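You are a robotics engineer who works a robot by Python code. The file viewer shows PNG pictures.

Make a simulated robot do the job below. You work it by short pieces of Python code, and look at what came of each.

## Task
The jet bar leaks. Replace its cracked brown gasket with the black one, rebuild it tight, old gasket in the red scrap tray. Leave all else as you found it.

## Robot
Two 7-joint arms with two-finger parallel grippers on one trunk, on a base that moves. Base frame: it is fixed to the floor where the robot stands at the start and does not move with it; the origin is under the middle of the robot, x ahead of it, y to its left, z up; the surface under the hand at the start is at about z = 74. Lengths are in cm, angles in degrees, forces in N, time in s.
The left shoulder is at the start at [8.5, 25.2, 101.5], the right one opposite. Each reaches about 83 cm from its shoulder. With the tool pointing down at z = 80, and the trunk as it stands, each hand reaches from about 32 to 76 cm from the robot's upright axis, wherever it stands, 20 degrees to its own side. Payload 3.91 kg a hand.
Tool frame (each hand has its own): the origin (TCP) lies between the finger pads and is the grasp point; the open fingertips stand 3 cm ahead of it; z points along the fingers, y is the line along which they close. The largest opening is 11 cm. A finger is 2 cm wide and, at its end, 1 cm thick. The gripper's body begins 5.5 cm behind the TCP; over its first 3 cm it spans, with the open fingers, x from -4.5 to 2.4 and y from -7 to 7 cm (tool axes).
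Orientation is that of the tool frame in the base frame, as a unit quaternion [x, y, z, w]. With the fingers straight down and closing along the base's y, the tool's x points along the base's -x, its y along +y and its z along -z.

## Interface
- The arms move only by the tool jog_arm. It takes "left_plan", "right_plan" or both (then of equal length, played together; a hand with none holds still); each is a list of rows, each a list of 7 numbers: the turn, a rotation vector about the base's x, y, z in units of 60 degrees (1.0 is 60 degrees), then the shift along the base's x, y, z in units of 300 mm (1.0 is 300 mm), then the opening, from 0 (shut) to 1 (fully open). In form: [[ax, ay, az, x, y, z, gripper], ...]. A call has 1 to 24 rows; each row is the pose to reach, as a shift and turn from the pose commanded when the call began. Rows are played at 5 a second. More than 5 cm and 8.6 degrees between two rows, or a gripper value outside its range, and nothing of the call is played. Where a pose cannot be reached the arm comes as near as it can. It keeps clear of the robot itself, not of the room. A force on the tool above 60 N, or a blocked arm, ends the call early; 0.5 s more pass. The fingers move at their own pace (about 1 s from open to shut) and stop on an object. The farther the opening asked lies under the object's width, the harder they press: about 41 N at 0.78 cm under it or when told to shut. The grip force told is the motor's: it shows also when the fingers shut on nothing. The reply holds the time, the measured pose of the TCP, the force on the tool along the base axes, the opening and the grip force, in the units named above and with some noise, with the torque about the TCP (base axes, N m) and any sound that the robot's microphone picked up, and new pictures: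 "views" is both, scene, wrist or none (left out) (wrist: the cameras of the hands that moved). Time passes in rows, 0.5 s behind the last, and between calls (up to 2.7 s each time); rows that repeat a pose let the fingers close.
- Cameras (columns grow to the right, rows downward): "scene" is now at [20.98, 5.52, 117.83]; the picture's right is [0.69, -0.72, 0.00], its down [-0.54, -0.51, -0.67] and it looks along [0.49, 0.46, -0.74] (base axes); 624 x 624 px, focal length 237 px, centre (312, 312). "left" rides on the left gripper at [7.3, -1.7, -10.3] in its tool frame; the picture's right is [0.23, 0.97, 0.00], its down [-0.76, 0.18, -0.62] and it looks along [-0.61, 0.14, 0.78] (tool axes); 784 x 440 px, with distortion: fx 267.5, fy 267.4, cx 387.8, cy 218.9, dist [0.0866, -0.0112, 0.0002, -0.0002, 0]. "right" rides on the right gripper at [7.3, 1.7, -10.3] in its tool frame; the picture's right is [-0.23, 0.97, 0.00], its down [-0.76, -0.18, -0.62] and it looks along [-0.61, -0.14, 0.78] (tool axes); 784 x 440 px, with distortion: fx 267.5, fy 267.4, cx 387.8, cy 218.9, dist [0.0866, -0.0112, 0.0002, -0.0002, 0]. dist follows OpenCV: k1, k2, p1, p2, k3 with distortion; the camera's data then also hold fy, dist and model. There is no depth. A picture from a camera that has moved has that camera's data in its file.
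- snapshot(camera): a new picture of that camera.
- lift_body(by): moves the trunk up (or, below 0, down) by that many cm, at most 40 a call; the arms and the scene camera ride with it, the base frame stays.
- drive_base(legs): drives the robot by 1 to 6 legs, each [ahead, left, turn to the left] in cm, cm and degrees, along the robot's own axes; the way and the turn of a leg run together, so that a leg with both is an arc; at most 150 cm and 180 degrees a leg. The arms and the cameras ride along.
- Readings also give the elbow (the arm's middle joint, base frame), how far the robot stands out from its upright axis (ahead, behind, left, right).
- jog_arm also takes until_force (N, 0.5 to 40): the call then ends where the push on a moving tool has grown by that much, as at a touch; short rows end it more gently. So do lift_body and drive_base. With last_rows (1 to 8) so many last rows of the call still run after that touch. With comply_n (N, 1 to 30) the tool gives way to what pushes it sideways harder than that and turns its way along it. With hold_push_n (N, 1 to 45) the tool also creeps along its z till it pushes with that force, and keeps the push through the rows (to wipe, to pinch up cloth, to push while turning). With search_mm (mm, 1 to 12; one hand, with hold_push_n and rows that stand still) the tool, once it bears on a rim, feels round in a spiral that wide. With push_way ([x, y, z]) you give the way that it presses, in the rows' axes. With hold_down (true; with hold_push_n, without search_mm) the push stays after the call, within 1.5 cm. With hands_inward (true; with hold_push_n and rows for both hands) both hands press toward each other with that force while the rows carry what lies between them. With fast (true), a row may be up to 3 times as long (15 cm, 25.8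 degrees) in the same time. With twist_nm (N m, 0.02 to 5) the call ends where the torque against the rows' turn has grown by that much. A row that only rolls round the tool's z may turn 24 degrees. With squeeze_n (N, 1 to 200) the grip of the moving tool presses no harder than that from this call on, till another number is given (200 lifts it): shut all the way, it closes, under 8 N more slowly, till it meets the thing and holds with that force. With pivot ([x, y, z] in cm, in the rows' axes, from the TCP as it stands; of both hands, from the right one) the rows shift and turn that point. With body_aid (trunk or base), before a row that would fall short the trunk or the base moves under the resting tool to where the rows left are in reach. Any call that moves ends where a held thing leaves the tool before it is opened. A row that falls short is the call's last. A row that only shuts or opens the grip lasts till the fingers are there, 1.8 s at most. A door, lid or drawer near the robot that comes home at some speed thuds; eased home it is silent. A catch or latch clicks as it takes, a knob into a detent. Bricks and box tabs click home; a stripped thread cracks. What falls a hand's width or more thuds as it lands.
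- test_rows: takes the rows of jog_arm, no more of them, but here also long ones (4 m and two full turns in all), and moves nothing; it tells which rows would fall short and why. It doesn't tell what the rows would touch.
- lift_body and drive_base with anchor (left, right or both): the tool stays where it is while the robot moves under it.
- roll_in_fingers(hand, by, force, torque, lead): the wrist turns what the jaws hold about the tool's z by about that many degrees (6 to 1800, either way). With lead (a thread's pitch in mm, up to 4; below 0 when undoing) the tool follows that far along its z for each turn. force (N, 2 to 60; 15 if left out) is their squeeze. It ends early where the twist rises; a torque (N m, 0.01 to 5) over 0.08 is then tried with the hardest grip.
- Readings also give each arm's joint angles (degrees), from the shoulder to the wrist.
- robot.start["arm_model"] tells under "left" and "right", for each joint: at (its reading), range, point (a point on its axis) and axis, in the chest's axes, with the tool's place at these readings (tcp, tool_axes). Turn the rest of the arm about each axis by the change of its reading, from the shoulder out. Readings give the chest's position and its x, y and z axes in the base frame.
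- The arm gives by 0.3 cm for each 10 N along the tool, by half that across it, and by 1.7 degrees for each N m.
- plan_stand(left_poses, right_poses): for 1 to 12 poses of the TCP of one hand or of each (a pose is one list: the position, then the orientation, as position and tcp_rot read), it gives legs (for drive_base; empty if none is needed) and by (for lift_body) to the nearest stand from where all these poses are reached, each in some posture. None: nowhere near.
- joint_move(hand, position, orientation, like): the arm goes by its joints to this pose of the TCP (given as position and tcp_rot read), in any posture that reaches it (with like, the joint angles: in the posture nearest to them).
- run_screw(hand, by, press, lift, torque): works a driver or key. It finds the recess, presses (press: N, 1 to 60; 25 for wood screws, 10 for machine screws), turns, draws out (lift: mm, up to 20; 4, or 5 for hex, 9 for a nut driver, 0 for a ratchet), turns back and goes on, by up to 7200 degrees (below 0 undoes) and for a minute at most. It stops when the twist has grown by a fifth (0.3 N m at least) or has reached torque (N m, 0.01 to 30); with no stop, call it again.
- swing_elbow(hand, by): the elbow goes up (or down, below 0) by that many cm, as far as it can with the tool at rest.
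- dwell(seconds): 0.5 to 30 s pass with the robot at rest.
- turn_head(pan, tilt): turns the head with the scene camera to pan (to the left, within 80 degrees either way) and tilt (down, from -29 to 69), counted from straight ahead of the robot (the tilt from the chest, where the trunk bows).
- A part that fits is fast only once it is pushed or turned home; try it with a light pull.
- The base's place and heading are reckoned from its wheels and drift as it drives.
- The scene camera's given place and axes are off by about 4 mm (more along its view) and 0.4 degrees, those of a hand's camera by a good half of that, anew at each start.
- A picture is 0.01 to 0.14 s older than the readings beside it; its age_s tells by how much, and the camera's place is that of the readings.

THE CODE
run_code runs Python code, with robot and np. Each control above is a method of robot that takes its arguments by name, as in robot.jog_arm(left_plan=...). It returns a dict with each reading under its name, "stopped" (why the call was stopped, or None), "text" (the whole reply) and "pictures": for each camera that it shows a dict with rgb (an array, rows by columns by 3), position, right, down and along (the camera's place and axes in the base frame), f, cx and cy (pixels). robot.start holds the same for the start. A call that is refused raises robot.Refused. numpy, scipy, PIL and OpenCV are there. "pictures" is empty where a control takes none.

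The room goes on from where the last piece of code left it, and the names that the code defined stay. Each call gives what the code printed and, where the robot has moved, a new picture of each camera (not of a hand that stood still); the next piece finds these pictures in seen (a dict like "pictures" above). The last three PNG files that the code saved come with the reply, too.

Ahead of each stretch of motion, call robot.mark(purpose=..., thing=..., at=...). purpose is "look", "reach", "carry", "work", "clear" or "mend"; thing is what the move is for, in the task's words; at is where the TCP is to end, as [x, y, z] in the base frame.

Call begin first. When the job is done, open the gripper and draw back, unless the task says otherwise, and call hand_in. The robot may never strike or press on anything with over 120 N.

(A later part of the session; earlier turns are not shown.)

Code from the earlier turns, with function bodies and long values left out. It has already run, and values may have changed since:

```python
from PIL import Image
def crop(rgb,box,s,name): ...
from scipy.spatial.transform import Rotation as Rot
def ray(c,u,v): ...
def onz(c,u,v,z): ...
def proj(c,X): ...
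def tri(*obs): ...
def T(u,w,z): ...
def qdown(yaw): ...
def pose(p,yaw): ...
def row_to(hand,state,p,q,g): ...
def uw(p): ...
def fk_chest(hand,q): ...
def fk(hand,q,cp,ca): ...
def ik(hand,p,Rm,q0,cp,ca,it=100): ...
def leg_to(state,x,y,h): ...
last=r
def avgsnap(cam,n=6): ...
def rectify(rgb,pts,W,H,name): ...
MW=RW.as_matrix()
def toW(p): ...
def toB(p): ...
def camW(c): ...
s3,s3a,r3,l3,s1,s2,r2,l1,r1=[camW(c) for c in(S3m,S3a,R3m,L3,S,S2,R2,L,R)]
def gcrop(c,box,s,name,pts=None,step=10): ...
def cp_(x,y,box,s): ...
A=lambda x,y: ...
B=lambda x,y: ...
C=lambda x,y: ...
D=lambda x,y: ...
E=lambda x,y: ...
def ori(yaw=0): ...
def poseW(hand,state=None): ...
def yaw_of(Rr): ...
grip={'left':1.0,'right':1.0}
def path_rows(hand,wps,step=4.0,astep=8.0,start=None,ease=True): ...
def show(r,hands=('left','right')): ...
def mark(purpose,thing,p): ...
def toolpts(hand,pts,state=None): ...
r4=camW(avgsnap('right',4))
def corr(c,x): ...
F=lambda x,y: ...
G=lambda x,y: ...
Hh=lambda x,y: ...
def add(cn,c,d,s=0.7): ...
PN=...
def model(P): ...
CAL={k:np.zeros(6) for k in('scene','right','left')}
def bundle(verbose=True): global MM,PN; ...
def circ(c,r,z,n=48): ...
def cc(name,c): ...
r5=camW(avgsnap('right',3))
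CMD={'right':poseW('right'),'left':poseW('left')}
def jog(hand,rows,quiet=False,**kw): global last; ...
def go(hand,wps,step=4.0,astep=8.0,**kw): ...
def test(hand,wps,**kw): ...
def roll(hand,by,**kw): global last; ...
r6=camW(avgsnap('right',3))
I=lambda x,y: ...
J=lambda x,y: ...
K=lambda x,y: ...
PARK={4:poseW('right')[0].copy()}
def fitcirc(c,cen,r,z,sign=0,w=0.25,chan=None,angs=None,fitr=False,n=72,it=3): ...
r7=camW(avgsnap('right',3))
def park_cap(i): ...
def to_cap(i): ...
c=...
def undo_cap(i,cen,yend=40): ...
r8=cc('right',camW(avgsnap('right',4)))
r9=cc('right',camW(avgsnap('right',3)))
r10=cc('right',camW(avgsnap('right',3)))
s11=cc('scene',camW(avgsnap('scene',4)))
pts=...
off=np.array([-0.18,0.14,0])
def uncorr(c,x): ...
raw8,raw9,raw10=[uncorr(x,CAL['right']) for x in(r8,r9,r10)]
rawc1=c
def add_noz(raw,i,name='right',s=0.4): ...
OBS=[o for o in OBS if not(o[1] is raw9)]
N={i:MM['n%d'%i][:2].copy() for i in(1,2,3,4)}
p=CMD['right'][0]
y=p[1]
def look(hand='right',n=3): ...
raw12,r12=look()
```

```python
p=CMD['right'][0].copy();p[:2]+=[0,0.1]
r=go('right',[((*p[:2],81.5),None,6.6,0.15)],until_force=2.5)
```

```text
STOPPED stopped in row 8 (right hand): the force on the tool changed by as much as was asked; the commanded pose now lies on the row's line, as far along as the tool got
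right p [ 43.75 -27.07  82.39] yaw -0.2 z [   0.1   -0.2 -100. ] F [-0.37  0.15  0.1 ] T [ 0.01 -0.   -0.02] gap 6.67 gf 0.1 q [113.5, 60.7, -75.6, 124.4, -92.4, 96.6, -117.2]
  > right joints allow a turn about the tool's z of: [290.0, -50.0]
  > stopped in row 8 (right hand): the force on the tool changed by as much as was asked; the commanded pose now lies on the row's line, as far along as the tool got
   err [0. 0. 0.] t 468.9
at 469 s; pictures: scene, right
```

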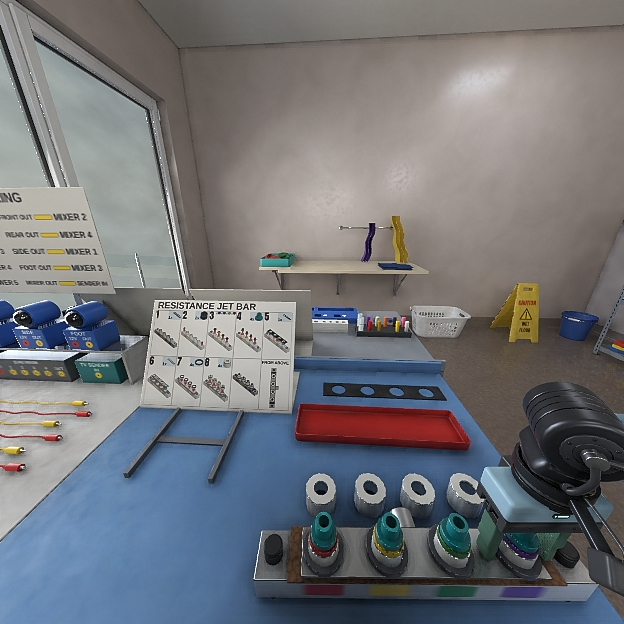

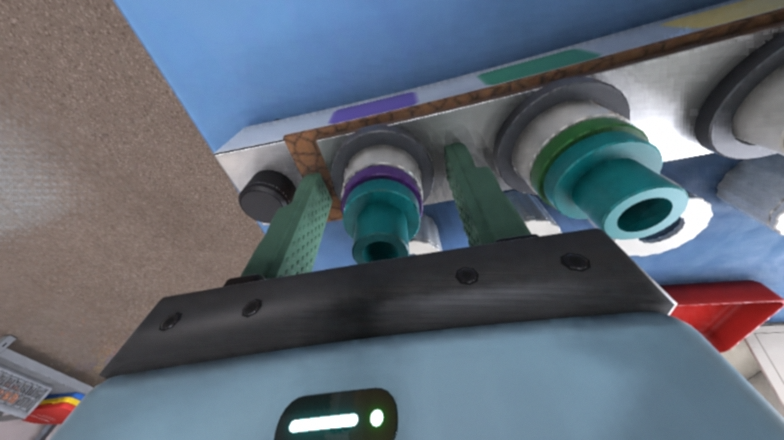

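```python
raw13,r13=look();st13=last
gcrop(r13,(290,100,490,230),7,'a.png',np.vstack([circ((43.65,-27.09),2.72,79.6),circ((43.65,-27.09),2.72,79.1)]))
gcrop(cc('scene',camW(avgsnap('scene',3))),(460,510,600,600),9,'b.png')
```

```text
at 469 s; pictures: a.png, b.png
```

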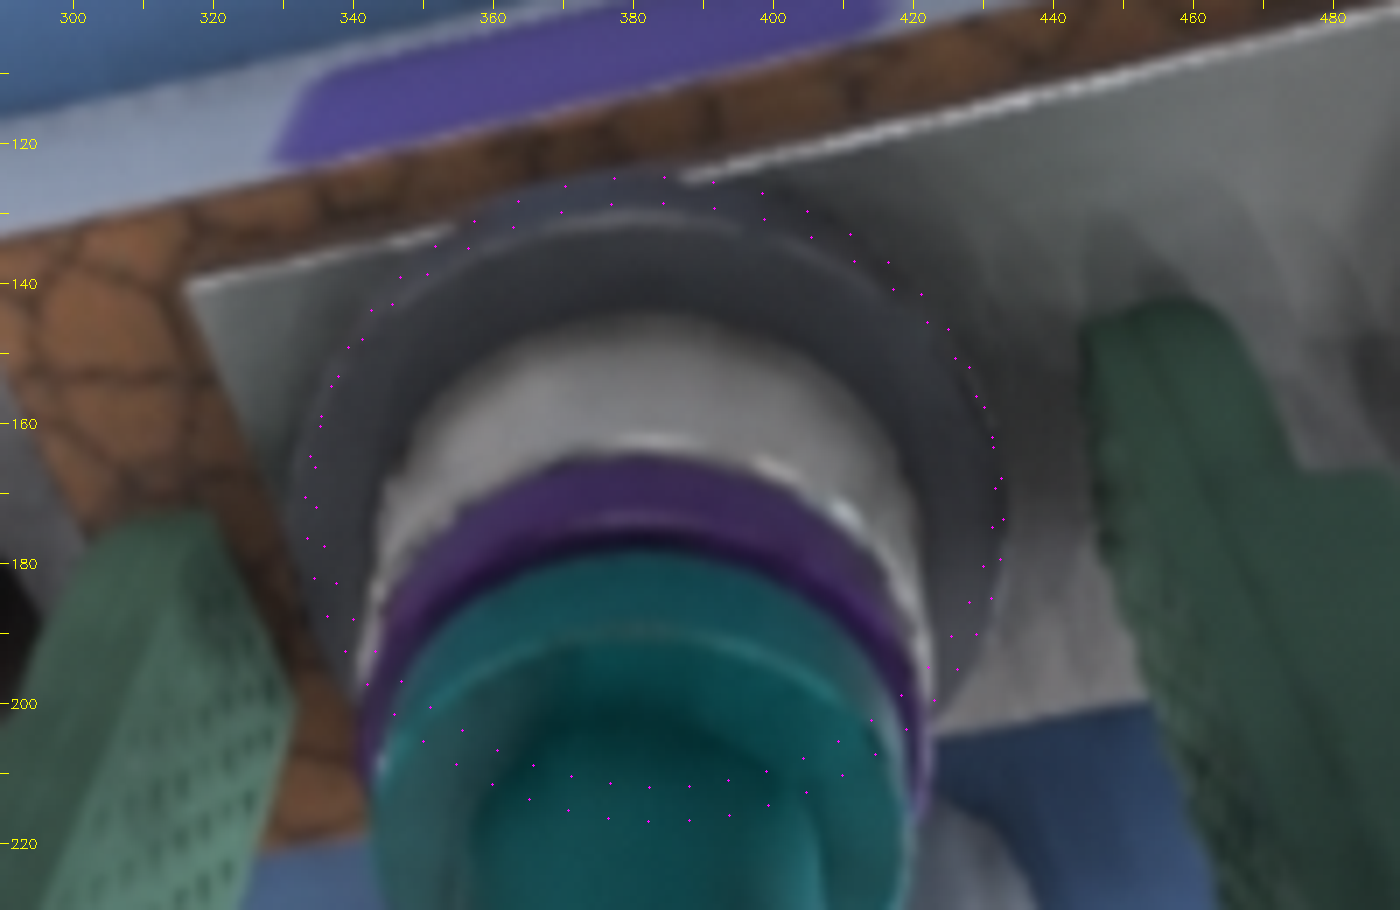

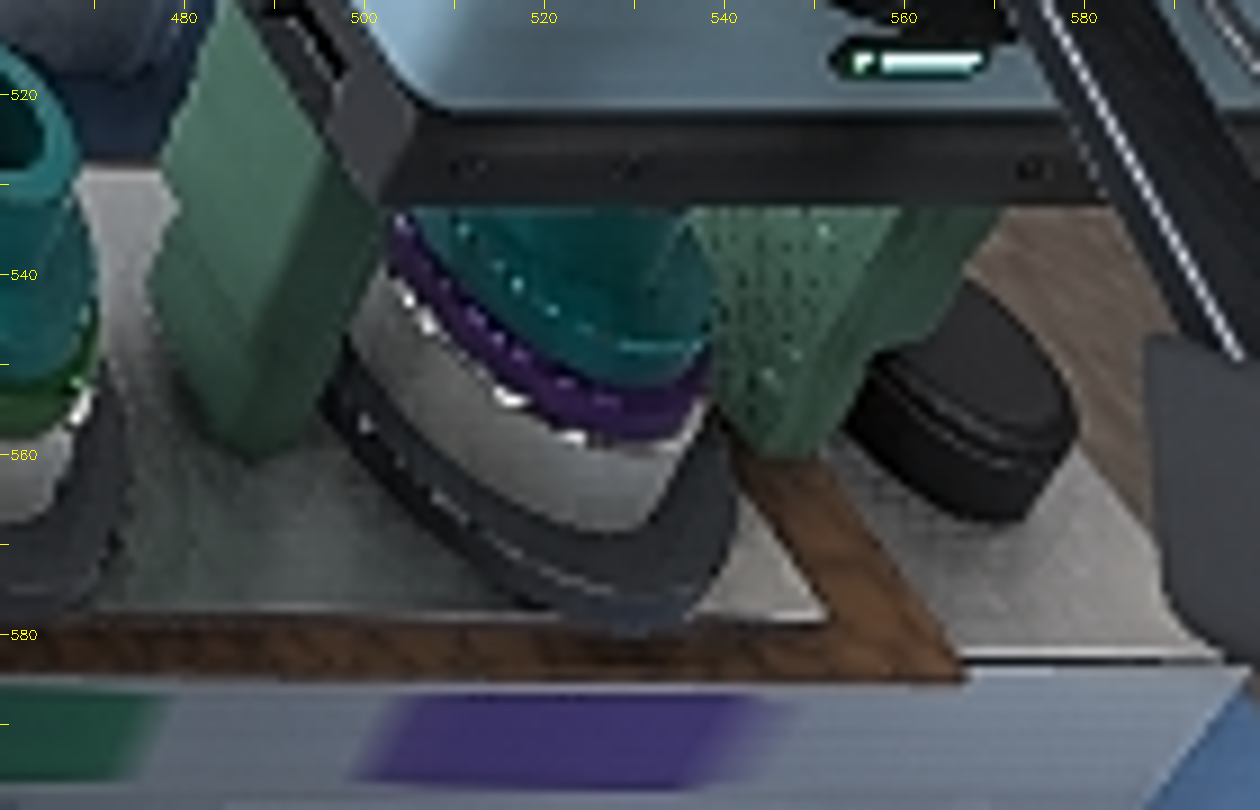

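```python
p=CMD['right'][0].copy()+[-0.05,0,0.03]
r=go('right',[(p,ori(0),5.9),(p,None,0),(p,None,0),(p,None,0)],squeeze_n=12)
raw14,r14=look();st14=last
mark("carry","ring of the jet bar",(59.2,N[1][1],77))
if 5.1<r['right_finger_gap']<5.7:
    r=go('right',[(p+[0,0,1],None,0,0.35),(p+[0,0,4.2],None,0,0.5)],until_force=4)
    raw15,r15=look();st15=last
    gcrop(r15,(290,100,490,260),5,'a.png')
```

```text
right p [ 43.66 -27.01  82.39] yaw -0.1 z [   0.1   -0.2 -100. ] F [-0.24  0.2   1.  ] T [-0.    0.02  0.02] gap 5.43 gf 10.5 q [113.5, 60.7, -75.5, 124.6, -92.3, 96.7, -117.0]
  > left_mean force: [0.38, -0.02, 0.28]
  > right_mean force: [0.09, -0.13, 0.02]
  > right joints allow a turn about the tool's z of: [290.0, -50.0]
   err [-0.04  0.06 -0.03] t 470.9
right p [ 43.59 -27.03  86.58] yaw -0.1 z [   0.1   -0.2 -100. ] F [-0.63  0.03 -0.9 ] T [-0.    0.02 -0.02] gap 5.43 gf 10.5 q [117.5, 60.1, -72.1, 124.1, -86.9, 101.4, -116.3]
  > right joints allow a turn about the tool's z of: [290.0, -50.0]
   err [-0.11  0.04 -0.04] t 473.4
at 473 s; pictures: scene, right, a.png
```

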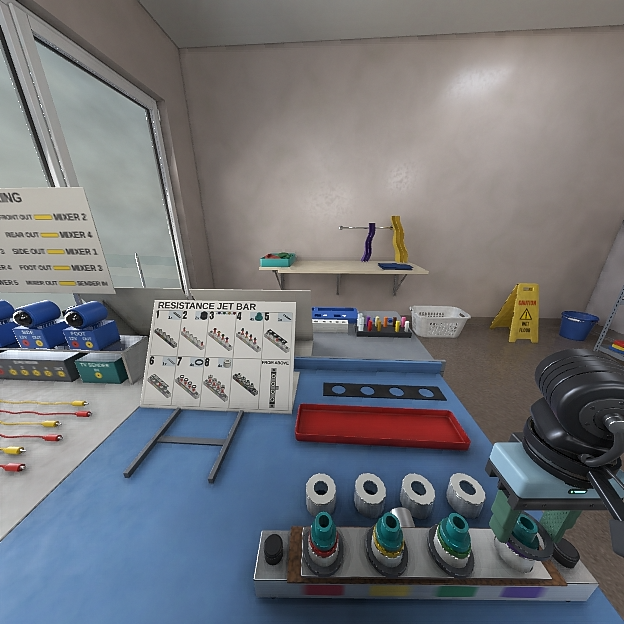

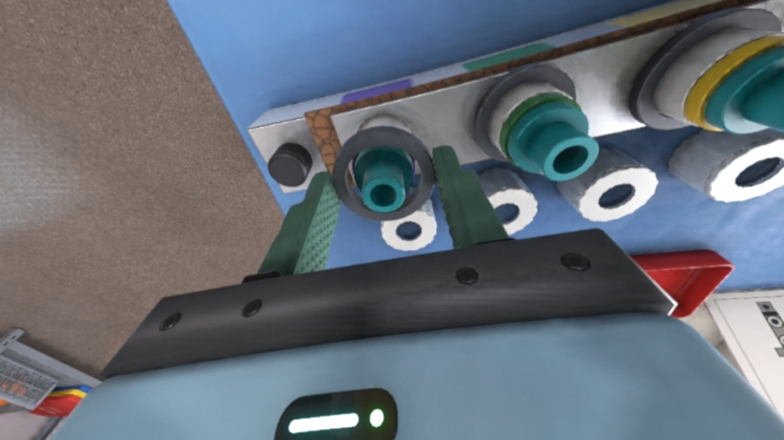

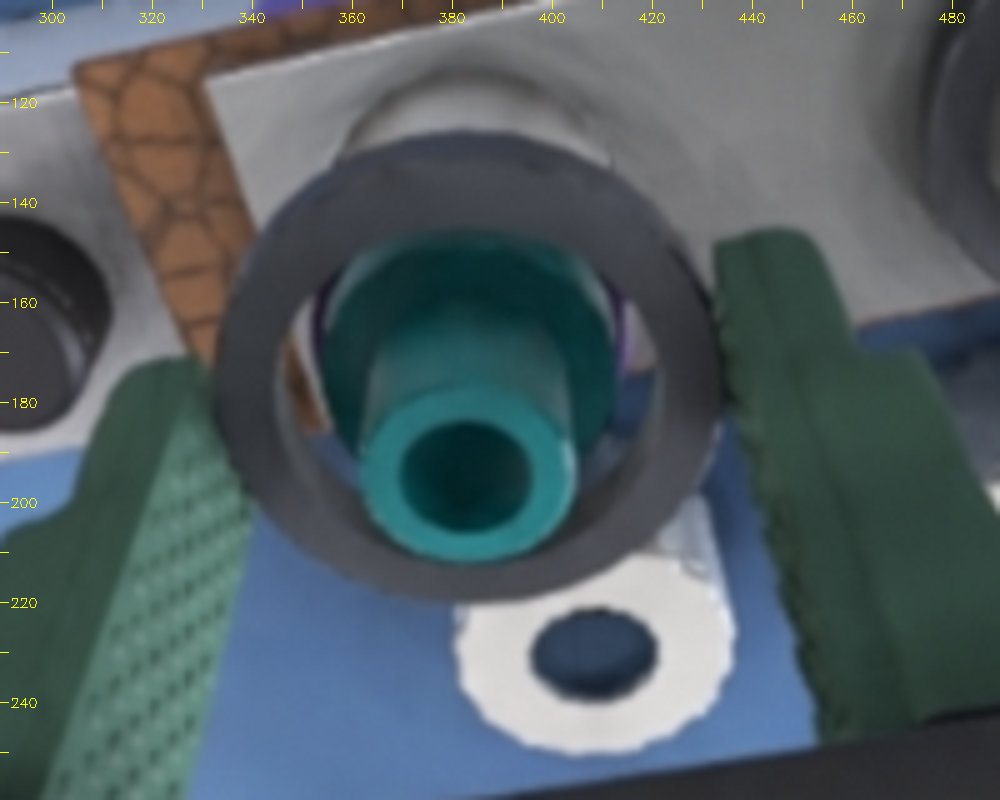

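```python
RK={i:np.array([59.4,N[i][1]]) for i in N};RPARK={};COL={1:'purple',2:'green',3:'yellow',4:'red'}
def park_ring(i):
    p=CMD['right'][0];y=RK[i][1]
    go('right',[((p[0],p[1],89.3),None,0,2),((46,y,90.6),None,0),((50,y,90),None,0),((56,y,86.5),None,0),((*RK[i],82),None,0),((*RK[i],77.9),None,0,2.1)],quiet=True)
    r=go('right',[((*RK[i],76.2),None,0,0.2)],until_force=2.5)
    RPARK[i]=poseW('right')[0].copy();return r
r=park_ring(1)
```

```text
STOPPED stopped in row 7 (right hand): the force on the tool changed by as much as was asked; the commanded pose now lies on the row's line, as far along as the tool got
right p [ 59.35 -27.14  77.03] yaw -0.1 z [   0.1   -0.2 -100. ] F [ 0.17 -0.39  0.  ] T [-0.02  0.03  0.01] gap 5.43 gf 10.9 q [112.4, 42.3, -78.2, 85.7, -99.8, 92.2, -137.9]
  > right joints allow a turn about the tool's z of: [320.0, -30.0]
  > stopped in row 7 (right hand): the force on the tool changed by as much as was asked; the commanded pose now lies on the row's line, as far along as the tool got
   err [0. 0. 0.] t 477.9
at 478 s; pictures: scene, right
```

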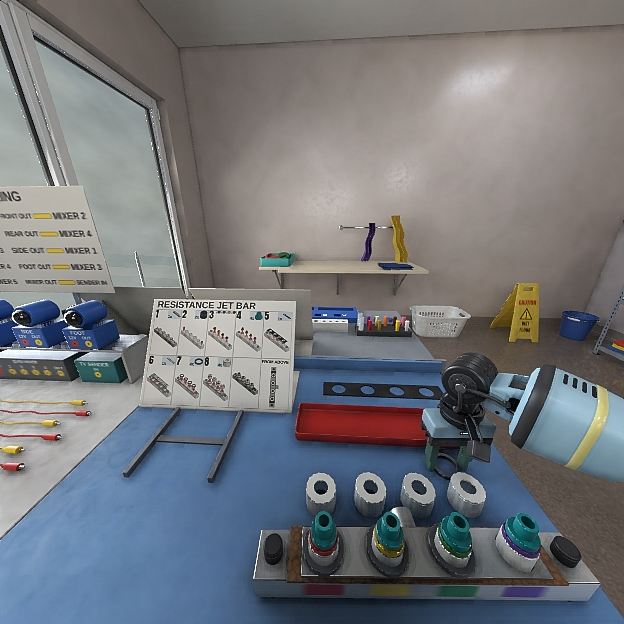

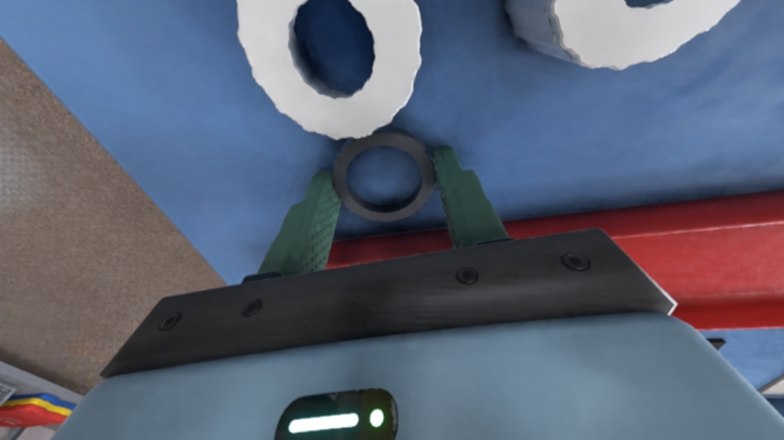

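```python
NL={1:np.array([43.63,-27.07])}
def noz_local(c,i):
    a=fitcirc(c,N[i],0.68,PN['zn'],1,w=0.3);a=fitcirc(c,a[0],0.68,PN['zn'],1,w=0.15);return a
def take_ring(i):
    p=CMD['right'][0];y0=p[1];y=N[i][1]
    mark("reach","ring on the %s port of the jet bar"%COL[i],(*N[i],82.4))
    go('right',[(p,None,6.0),(p,None,6.6),(p+[0,0,1.5],ori(0),6.6),(p+[0,0,5],None,6.6),((56.5,y0*.8+y*.2,86.3),None,6.6),((50,y0*.35+y*.65,89.8),None,6.6),((44.8,y,89.8),None,6.6),((*N[i],87.5),None,6.6),((*N[i],83.2),None,6.6,1.5)],quiet=True)
    raw,c=look();a=noz_local(c,i);pm=poseW('right')[0];print('nozzle',a,'hand',pm);NL[i]=a[0]
    d=a[0]-pm[:2]
    if np.linalg.norm(d)>0.45 or a[3]<50: print('CHECK');return None
    p=CMD['right'][0].copy();p[:2]+=0.7*d
    r=go('right',[((*p[:2],81.7),None,6.6,0.15)],until_force=2.5)
    if not r['stopped']: print('CHECK');return None
    p=CMD['right'][0].copy();p[:2]+=0.6*(a[0]-p[:2]);p[2]+=0.03
    r=go('right',[(p,ori(0),5.9),(p,None,0),(p,None,0),(p,None,0)],squeeze_n=12)
    if not 5.2<r['right_finger_gap']<5.6 or np.linalg.norm(r['right_contact_force'])>6: print('CHECK');return None
    mark("carry","ring of the jet bar",(*RK[i],77))
    r=go('right',[(p+[0,0,1],None,0,0.35),(p+[0,0,4.2],None,0,0.5)],until_force=4,views='wrist')
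    if r['stopped'] or r['right_finger_gap']<5.2: print('CHECK');return None
    Image.fromarray(r['pictures']['right']['rgb']).save('ring%d.png'%i)
    return park_ring(i)
r=take_ring(2)
```

```text
nozzle (array([ 43.85, -18.46]), 0.68, 0.007, 72) hand [ 43.7  -18.44  83.33]
STOPPED stopped in row 8 (right hand): the force on the tool changed by as much as was asked; the commanded pose now lies on the row's line, as far along as the tool got
right p [ 43.85 -18.57  82.44] yaw 0.3 z [  -0.3    0.5 -100. ] F [0.78 0.88 0.7 ] T [-0.   -0.01  0.01] gap 6.6 gf 0.1 q [117.9, 46.6, -80.0, 123.0, -91.5, 96.4, -104.5]
  > right joints allow a turn about the tool's z of: [270.0, -60.0]
  > stopped in row 8 (right hand): the force on the tool changed by as much as was asked; the commanded pose now lies on the row's line, as far along as the tool got
   err [0. 0. 0.] t 483.6
right p [ 43.76 -18.32  82.43] yaw 0.2 z [  -0.2   -0.4 -100. ] F [ 1.71 -0.03 -0.4 ] T [0.   0.01 0.03] gap 5.43 gf 10.1 q [118.0, 46.2, -80.1, 122.9, -91.6, 96.7, -104.1]
  > left_mean force: [-0.13, 0.25, 0.15]
  > right_mean force: [-0.37, 0.22, -0.09]
  > right joints allow a turn about the tool's z of: [270.0, -60.0]
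   err [-0.09  0.19 -0.04] t 485.3
right p [ 43.76 -18.37  86.68] yaw 0.2 z [  -0.2   -0.4 -100. ] F [ 0.45 -0.5  -0.3 ] T [0.02 0.   0.  ] gap 5.43 gf 10.2 q [121.9, 45.5, -76.6, 122.1, -86.0, 100.7, -103.7]
  > right joints allow a turn about the tool's z of: [270.0, -60.0]
   err [-0.09  0.13  0.01] t 487.8
STOPPED stopped in row 7 (right hand): the force on the tool changed by as much as was asked; the commanded pose now lies on the row's line, as far along as the tool got
right p [ 59.43 -18.34  77.02] yaw 0.2 z [   0.3   -0.1 -100. ] F [ 0.69 -0.7   0.6 ] T [-0.04 -0.02  0.01] gap 5.43 gf 10.6 q [118.2, 32.5, -86.8, 84.4, -96.0, 88.8, -128.5]
  > right joints allow a turn about the tool's z of: [300.0, -40.0]
  > stopped in row 7 (right hand): the force on the tool changed by as much as was asked; the commanded pose now lies on the row's line, as far along as the tool got
   err [0. 0. 0.] t 492.3
at 492 s; pictures: scene, right, ring2.png
```

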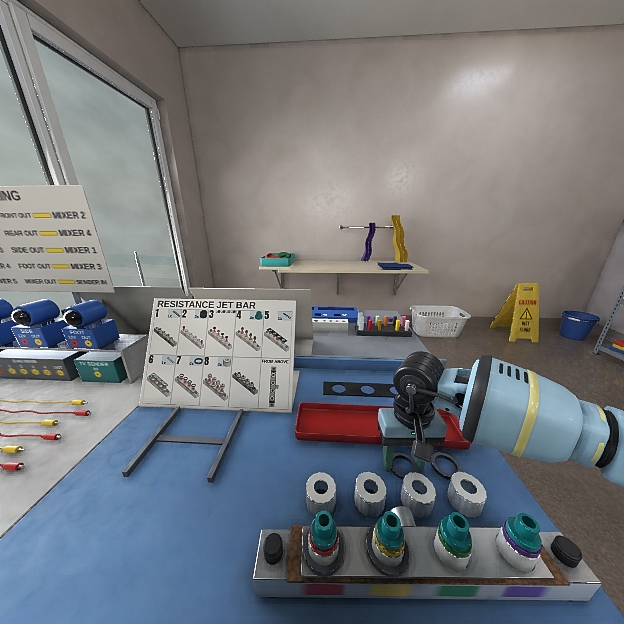

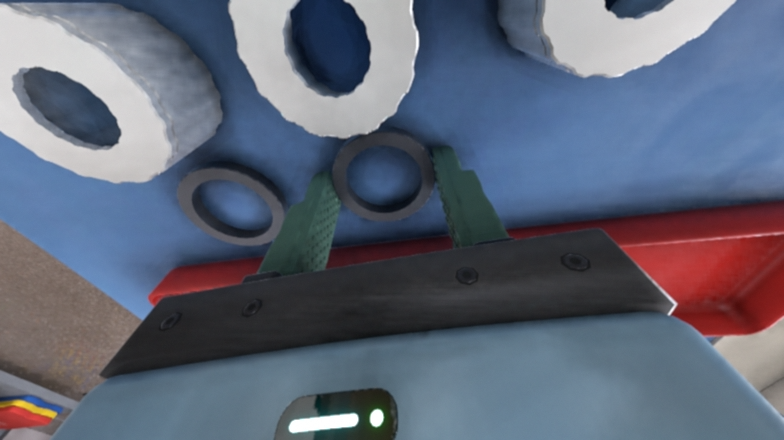

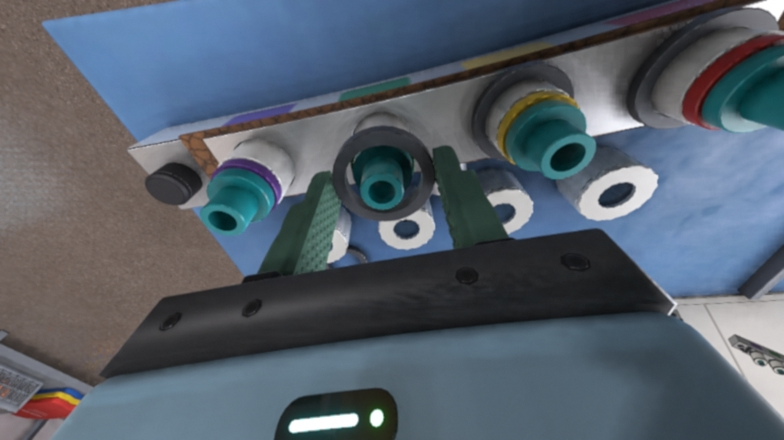

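```python
def jog(hand,rows,quiet=False,**kw):
    global last
    r=robot.jog_arm(**{hand+'_plan':rows},**kw);last=r;grip[hand]=rows[-1][6]
    p,Rr=CMD[hand];W_=np.array([[0]*7]+rows)
    def app(w): return (p+w[3:6]@MW*30,Rot.from_rotvec(w[:3]@MW*60,degrees=True)*Rr)
    if r.get('stopped') and "row's line" in r['stopped']:
        pm=poseW(hand)[0];best=None
        for a,b in zip(W_[:-1],W_[1:]):
            pa,pb=app(a)[0],app(b)[0];L_=np.linalg.norm(pb-pa)
            if L_<1e-6: continue
            t=np.clip((pm-pa)@(pb-pa)/L_**2,0,1);d=np.linalg.norm(pa+t*(pb-pa)-pm)
            if best is None or d<best[0]: best=(d,a+t*(b-a))
        CMD[hand]=app(best[1]) if best else poseW(hand)
    elif r.get('stopped') or any(k in kw for k in('hold_push_n','comply_n','body_aid')) or 'short' in r['text']: CMD[hand]=poseW(hand)
    else: CMD[hand]=app(W_[-1])
    if not quiet or r.get('stopped') or 'short' in r['text']: show(r,(hand,));print('   err',poseW(hand)[0]-CMD[hand][0],'t',r['clock'])
    return r
def show(r,hands=('left','right')):
    if r.get('stopped'):print('STOPPED',r['stopped'])
    for h in hands:
        if h+'_position' not in r: continue
        p,Rr=poseW(h,r);z=Rr.as_matrix()[:,2]
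        print(h,'p',p,'yaw %.1f'%yaw_of(Rr),'z',np.round(z*100,1),'F',np.array(r[h+'_contact_force'])@MW,'T',np.array(r[h+'_torque'])@MW,'gap',r[h+'_finger_gap'],'gf',r[h+'_grip_force'],'q',r[h+'_joint angles'])
    known=('clock','left_','right_','trunk travel','robot x','stands out','chest','head pan','stopped','right joints','left joints')
    for l in r['text'].split('\n'):
        k=l.split(':')[0]
        if not l.startswith(known) or (k.startswith(tuple(h+'_' for h in hands)) and k.split('_',1)[1] not in('position','tcp_rot','contact_force','torque','finger_gap','grip_force','joint angles','elbow')): print('  >',l)
r=take_ring(3)
if r is not None and r['stopped']: r=take_ring(4)
```

```text
nozzle (array([43.84, -9.91]), 0.68, 0.007, 72) hand [43.88 -9.74 83.24]
STOPPED stopped in row 8 (right hand): the force on the tool changed by as much as was asked; the commanded pose now lies on the row's line, as far along as the tool got
right p [43.93 -9.88 82.37] yaw -0.4 z [   0.    0. -100.] F [ 0.45 -0.5  -0.7 ] T [-0.01 -0.01 -0.01] gap 6.62 gf 0.1 q [121.2, 31.6, -84.1, 117.5, -91.4, 95.0, -94.1]
   err [ 0.07  0.07 -0.01] t 498.0
right p [43.92 -9.86 82.37] yaw -0.4 z [   0.    0. -100.] F [-0.95 -0.49 -0.2 ] T [ 0.01  0.04 -0.02] gap 5.42 gf 10.4 q [121.2, 31.6, -84.1, 117.5, -91.4, 95.0, -94.1]
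  > right_mean force: [-0.3, -0.22, 0.57]
   err [ 0.08  0.06 -0.04] t 499.7
right p [43.91 -9.98 86.55] yaw -0.4 z [   0.    0. -100.] F [ 0.2   0.24 -0.4 ] T [-0.01 -0.04  0.  ] gap 5.42 gf 10.1 q [124.9, 31.2, -80.6, 116.8, -86.2, 98.4, -94.0]
   err [ 0.06 -0.06 -0.06] t 502.2
STOPPED stopped in row 7 (right hand): the force on the tool changed by as much as was asked; the commanded pose now lies on the row's line, as far along as the tool got
right p [59.39 -9.76 77.01] yaw -0.4 z [   0.    0. -100.] F [0.24 0.34 0.4 ] T [ 0.    0.   -0.03] gap 5.42 gf 10.6 q [118.0, 20.8, -86.3, 79.1, -97.0, 89.7, -121.7]
   err [-0.01  0.12  0.  ] t 506.6
nozzle (array([44.07, -1.29]), 0.68, 0.007, 72) hand [43.88 -1.26 83.2 ]
STOPPED stopped in row 8 (right hand): the force on the tool changed by as much as was asked; the commanded pose now lies on the row's line, as far along as the tool got
right p [43.99 -1.32 82.35] yaw -0.4 z [   0.    0. -100.] F [-0.2  -0.78 -0.3 ] T [-0.04 -0.01  0.01] gap 6.64 gf 0.1 q [125.5, 16.7, -87.8, 107.8, -89.4, 92.2, -88.7]
   err [-0.04 -0.02 -0.  ] t 512.3
right p [43.99 -1.32 82.36] yaw -0.4 z [   0.    0. -100.] F [0.2  0.24 0.3 ] T [ 0.    0.   -0.01] gap 5.42 gf 10.7 q [125.5, 16.7, -87.8, 107.9, -89.4, 92.2, -88.7]
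  > right_mean force: [0.15, 0.21, 0.07]
   err [-0.06 -0.02 -0.02] t 514.1
right p [44.1  -1.37 86.65] yaw -0.4 z [  -0.1   -0.3 -100. ] F [0.72 0.47 0.4 ] T [0.02 0.   0.03] gap 5.42 gf 10.8 q [128.9, 16.5, -84.2, 106.9, -85.0, 95.5, -89.0]
   err [ 0.05 -0.07  0.07] t 516.6
STOPPED stopped in row 7 (right hand): the force on the tool changed by as much as was asked; the commanded pose now lies on the row's line, as far along as the tool got
right p [59.4  -1.25 76.93] yaw -0.4 z [   0.    0. -100.] F [-0.35 -0.08  0.5 ] T [-0.01 -0.03  0.03] gap 5.42 gf 10.7 q [120.4, 7.6, -89.3, 69.0, -94.8, 88.2, -118.4]
   err [-0.    0.03  0.  ] t 521.2
at 521 s; pictures: scene, right, ring3.png, ring4.png
```

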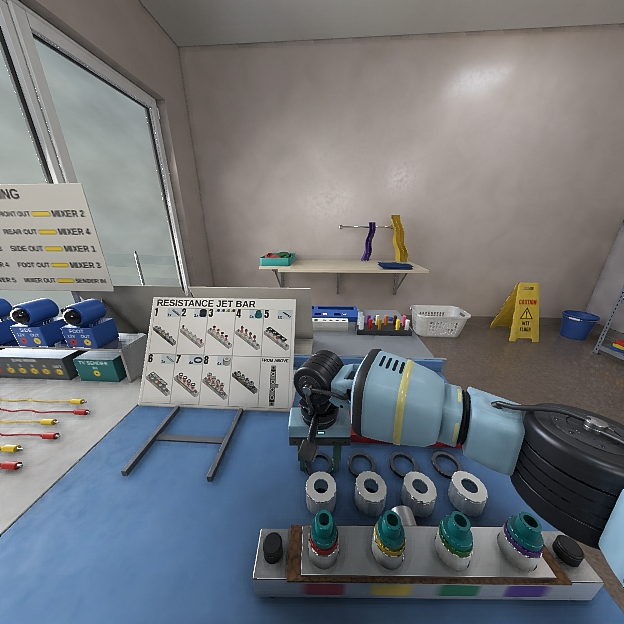

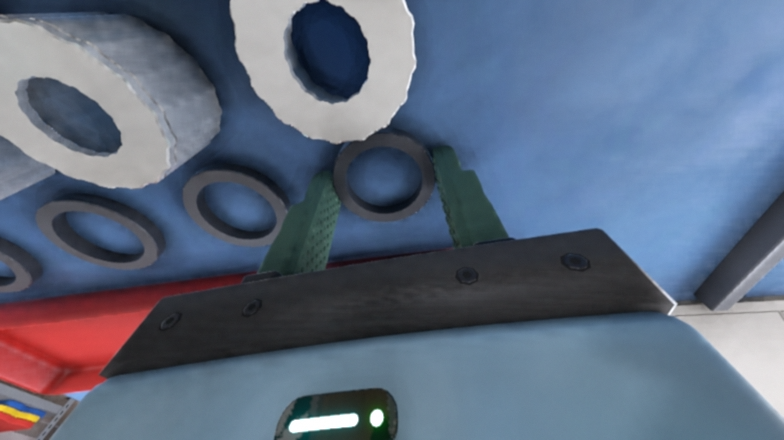

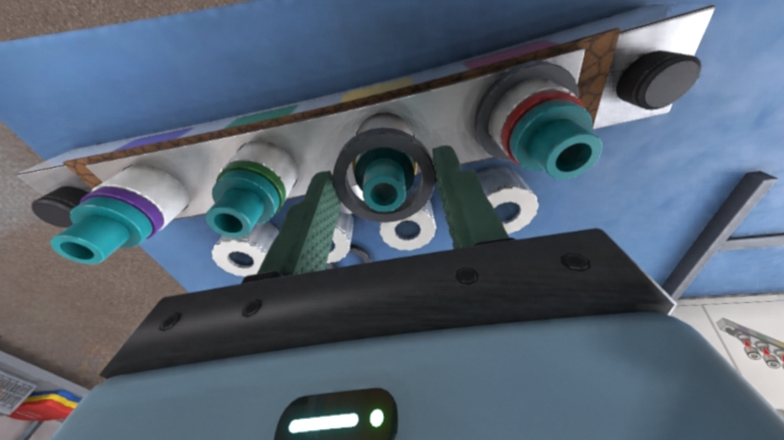

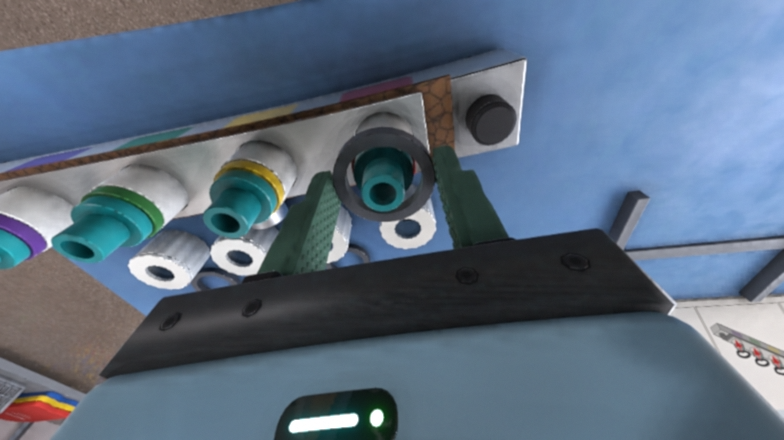

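```python
s16=cc('scene',camW(avgsnap('scene',3)))
print('table edge',toW([30.92,34.29,74]),toW([113.94,61.65,74]))
print('rails',[onz(s16,u,v,74.5) for u,v in[(124,474),(177,408),(210,479),(239,410)]])
print('guide',[onz(s16,u,v,74) for u,v in[(139,406),(291,411)]])
BC=np.array([43.85,-14.18])
p=CMD['right'][0]
wp=[(p,None,6.0),(p,None,6.6),(p+[0,0,1.5],None,6.6),(p+[0,0,5],None,6.6),((57,-3.5,86.5),ori(-16),6.8),((50.5,-9,90),ori(-52),7),((45,-13.5,90),ori(-84),7),((*BC,87.5),ori(-90.7),7),((*BC,83.4),None,7,1.5)]
test('right',wp)
print(robot.test_rows(right_plan=path_rows('right',[((*BC,91),ori(-90),0),((54.5,13.5,91),ori(0),0),((54.5,13.5,77),ori(0),0)],step=50,astep=100,start=CMD['right']))['text'])
print(robot.test_rows(right_plan=path_rows('right',[((*BC,91),ori(-90),0),((69.8,-15.7,88),ori(-86),0),((69.8,-15.7,77),ori(-86),0),((71,-20.6,77),ori(-86),0),((73,-20.6,77),ori(-86),0)],step=50,astep=100,start=CMD['right']))['text'])
```

```text
table edge [ 33.63 -36.84  74.  ] [38.75 50.42 74.  ]
rails [array([57.52, 36.88, 74.5 ]), array([75.18, 35.93, 74.5 ]), array([56.49, 19.68, 74.5 ]), array([74.38, 19.26, 74.5 ])]
guide [array([76.52, 47.05, 74.  ]), array([74.49,  5.67, 74.  ])]
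19 every row is in reach
right hand would fall short: row 2, 3 (row 2: the arm would meet the robot's body; short by 2.1 cm and 6.0 degrees; another posture of the arm reaches the last pose; with body_aid the robot looks for a place from which the rows are in reach)
every row is in reach
at 521 s; pictures: scene
```

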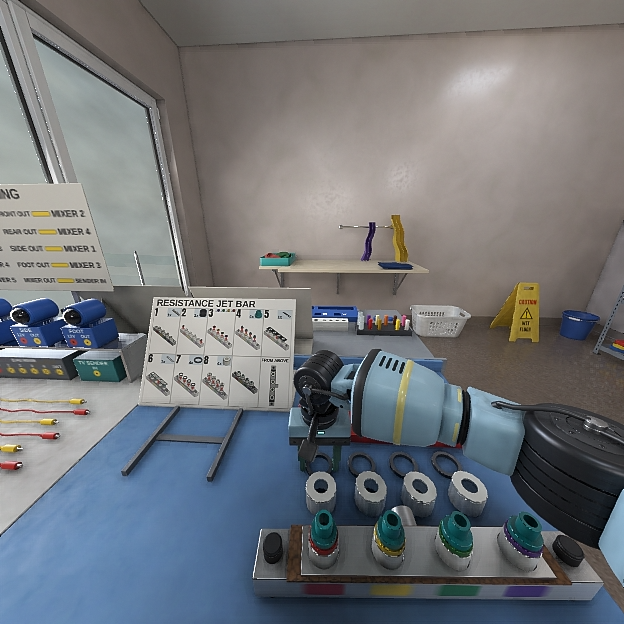

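```python
for x,y,yw in[(55.5,12,0),(56,11.5,-3),(56,11,-5),(57,10.5,-8),(55,13.5,0)]:
    rows=path_rows('right',[((*BC,91),ori(-90),0,20),((x,y,90),ori(yw),0,5),((x,y,77),ori(yw),0,5)],astep=20,start=CMD['right'])
    print(x,y,len(rows),robot.test_rows(right_plan=rows)['text'])
print(last['chest position'],last['chest axes'],toW(last['right_elbow']))
```

```text
55.5 12 14 right hand would fall short: row 11 (row 11: the arm would meet the robot's body; short by 1.0 cm and 3.0 degrees; another posture of the arm reaches the last pose; with body_aid the robot looks for a place from which the rows are in reach)
56 11.5 14 right hand would fall short: row 11 (row 11: the arm would meet the robot's body; short by 0.7 cm and 2.0 degrees; another posture of the arm reaches the last pose; with body_aid the robot looks for a place from which the rows are in reach)
56 11 14 right hand would fall short: row 11 (row 11: the arm would meet the robot's body; short by 0.3 cm and 1.0 degrees; another posture of the arm reaches the last pose; with body_aid the robot looks for a place from which the rows are in reach)
57 10.5 14 right hand would fall short: row 11 (row 11: the arm would meet the robot's body; short by 0.4 cm and 1.0 degrees; another posture of the arm reaches the last pose; with body_aid the robot looks for a place from which the rows are in reach)
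55 13.5 14 right hand would fall short: row 11, 12, 13, 14 (row 11: the arm would meet the robot's body; short by 2.1 cm and 7.0 degrees; no clear posture reaches the last pose from here; it does with the base 10.0 cm ahead and 0.0 to the left; it does with the tool turned by [5.0, -14.0, 0.0] degrees about the base axes; with body_aid the robot looks for a place from which the rows are in reach)
[55.37, 72.45, 101.41] [[0.2967, -0.7568, -0.5824], [0.931, 0.365, 0.0], [0.2126, -0.5422, 0.8129]] [ 41.9  -26.82  97.13]
at 521 s; pictures: scene
```

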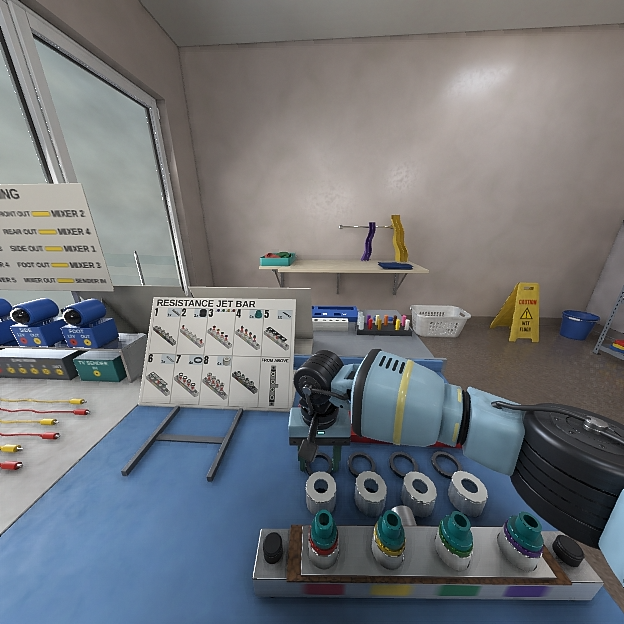

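```python
mark("reach","steel strip of the jet bar",(*BC,82.1))
r=go('right',wp)
raw17,r17=look(n=4);st17=last
print(noz_local(r17,3),noz_local(r17,2))
def lines_y(xs,z,y0,y1,a=-0.7,c=BC,n=30):
    a=np.radians(a);o=[]
    for x in xs:
        for t in np.linspace(y0,y1,n): o.append([c[0]+x*np.cos(a)-t*np.sin(a),c[1]+x*np.sin(a)+t*np.cos(a),z])
    return np.array(o)
gcrop(r17,(270,0,520,280),4,'a.png',np.vstack([lines_y((-2.57,2.57),79.35,-10,10),lines_y((-2.9,2.9),78.95,-10,10)]))
```

```text
right p [ 43.87 -14.07  83.35] yaw -91.0 z [  -0.2    0.2 -100. ] F [ 0.37 -0.15 -0.1 ] T [0.01 0.01 0.  ] gap 6.92 gf 0.0 q [125.9, 39.2, -86.4, 120.6, -87.8, 93.1, -7.6]
   err [ 0.02  0.11 -0.05] t 525.6
(array([43.98, -9.85]), 0.68, 0.007, 64) (array([ 43.92, -18.62]), 0.68, 0.044, 34)
at 526 s; pictures: scene, right, a.png
```

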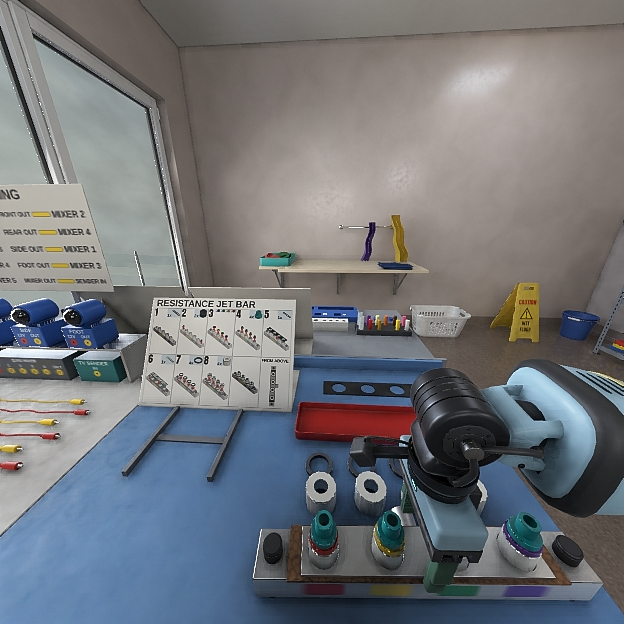

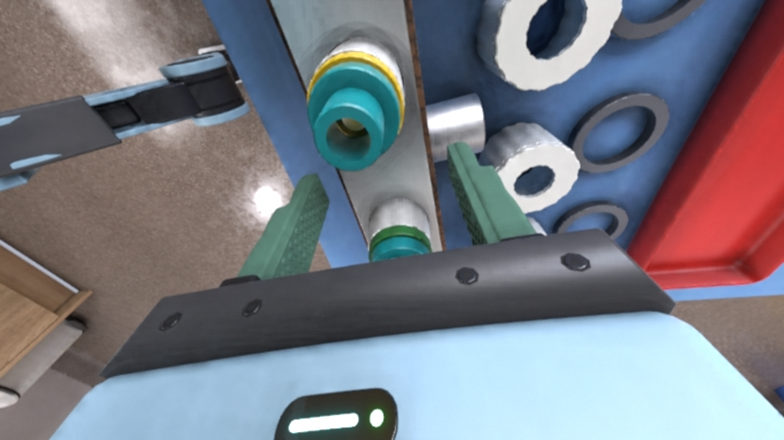

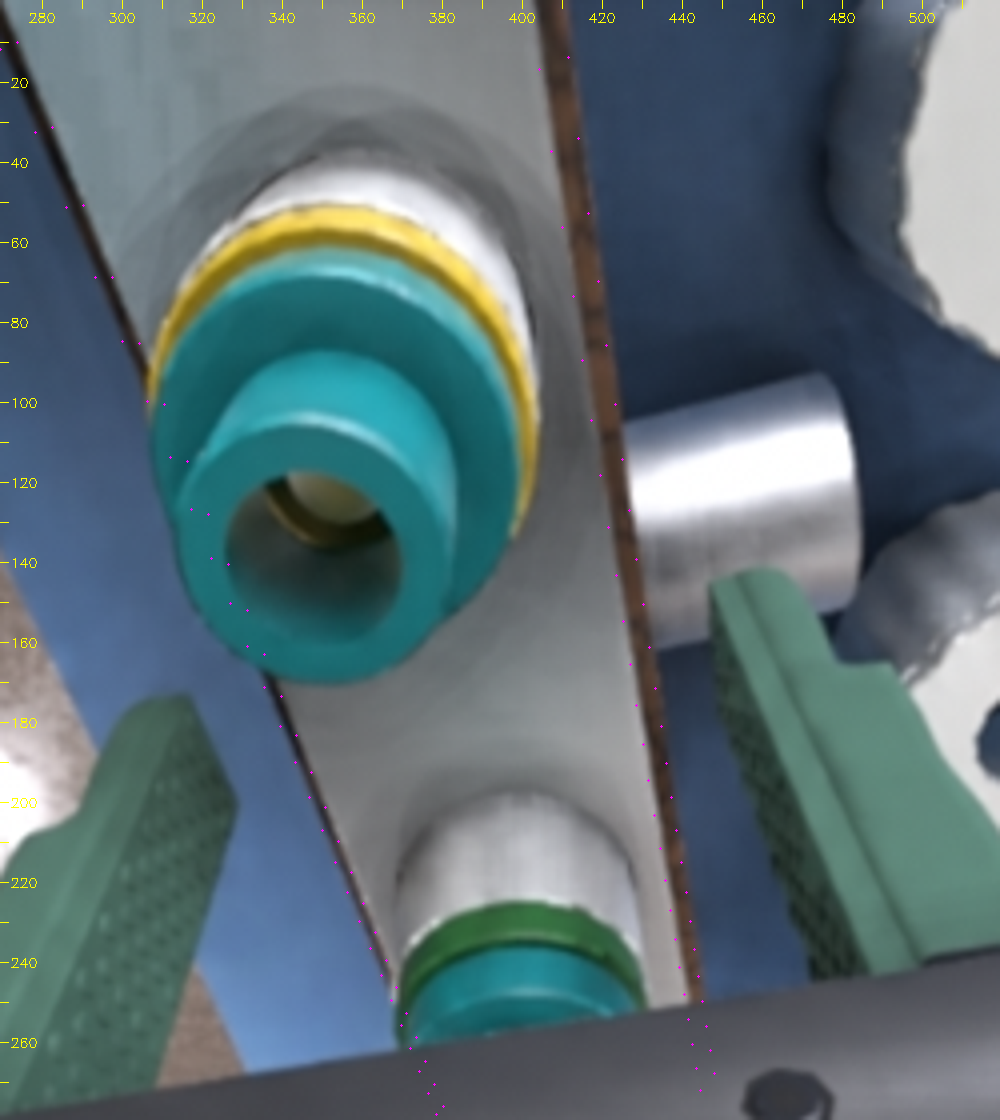

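```python
p=np.array([43.87,-14.22,82.13])
r=go('right',[(p,ori(-90.5),6.3,0.5),(p,None,5.8),(p,None,0),(p,None,0),(p,None,0)],squeeze_n=20)
raw18,r18=look(n=3);st18=last
```

```text
right p [ 43.75 -14.21  82.31] yaw -90.6 z [   0.2   -0.  -100. ] F [-0.05 -0.41 -0.3 ] T [ 0.02  0.01 -0.02] gap 5.18 gf 20.5 q [124.6, 39.4, -87.1, 121.0, -89.5, 92.3, -8.1]
  > right_mean force: [0.11, -0.11, -0.03]
   err [-0.12  0.01  0.18] t 527.9
at 528 s; pictures: scene, right
```

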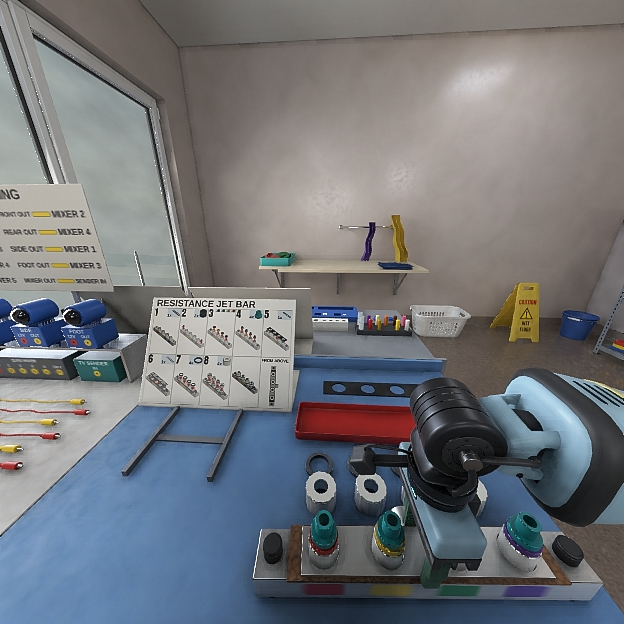

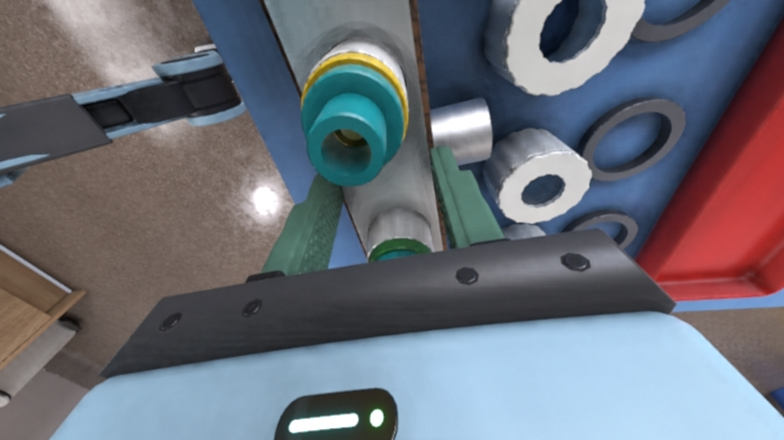

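```python
p=CMD['right'][0].copy()
r=go('right',[(p,None,5.52),(p,None,5.52),(p+[0,0,-0.45],None,5.52,0.075)],until_force=2.5)
```

```text
STOPPED stopped in row 8 (right hand): the force on the tool changed by as much as was asked; the commanded pose now lies on the row's line, as far along as the tool got
right p [ 43.8  -14.21  81.95] yaw -90.6 z [   0.2   -0.  -100. ] F [ 0.07  0.19 -0.2 ] T [-0.01  0.   -0.04] gap 5.49 gf 0.1 q [124.2, 39.4, -87.3, 120.9, -90.0, 92.0, -8.1]
   err [-0.07  0.01  0.  ] t 530.4
at 530 s; pictures: scene, right
```

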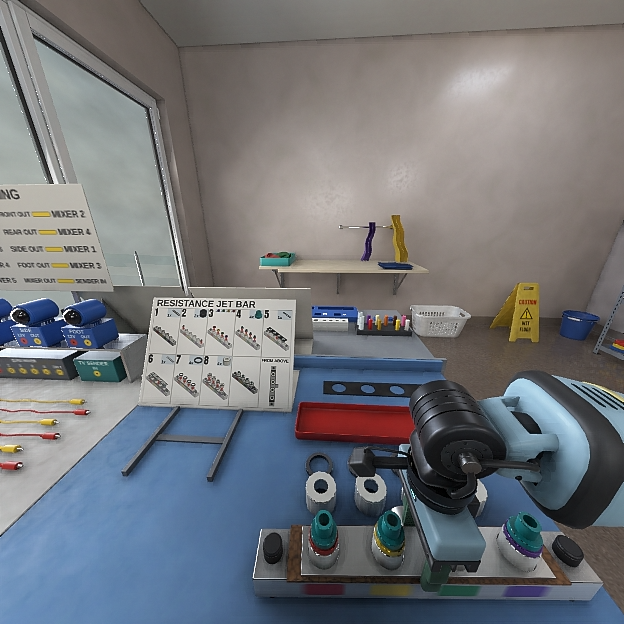

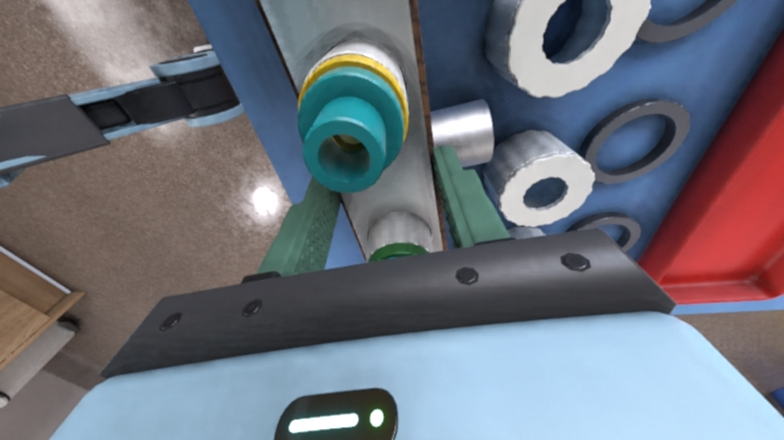

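```python
p=CMD['right'][0].copy()+[-0.03,0,0.04]
r=go('right',[(p,None,0),(p,None,0),(p,None,0)],squeeze_n=35)
raw19,r19=look(n=3);st19=last
mark("carry","steel strip of the jet bar",(53.3,-14.2,81.1))
if 5.0<r['right_finger_gap']<5.35:
    r=go('right',[(p+[0,0,0.6],None,0,0.15),(p+[0,0,1.8],None,0,0.3)],until_force=8)
    s20=cc('scene',camW(avgsnap('scene',3)));gcrop(s20,(240,490,624,615),4,'a.png')
```

```text
right p [ 43.79 -14.21  81.96] yaw -90.6 z [   0.2   -0.2 -100. ] F [ 0.15 -0.17 -0.5 ] T [-0.02 -0.02  0.  ] gap 5.16 gf 32.2 q [124.2, 39.4, -87.3, 121.0, -90.0, 92.0, -8.1]
  > right_mean force: [0.01, 0.12, 0.17]
   err [-0.05  0.01 -0.03] t 531.3
right p [ 43.91 -14.08  83.71] yaw -90.6 z [   0.2   -0.  -100. ] F [ 0.34 -0.24 -4.5 ] T [0.   0.01 0.01] gap 5.16 gf 32.8 q [125.7, 39.5, -85.8, 120.9, -87.7, 93.6, -8.0]
   err [ 0.07  0.14 -0.08] t 533.3
at 533 s; pictures: scene, right, a.png
```

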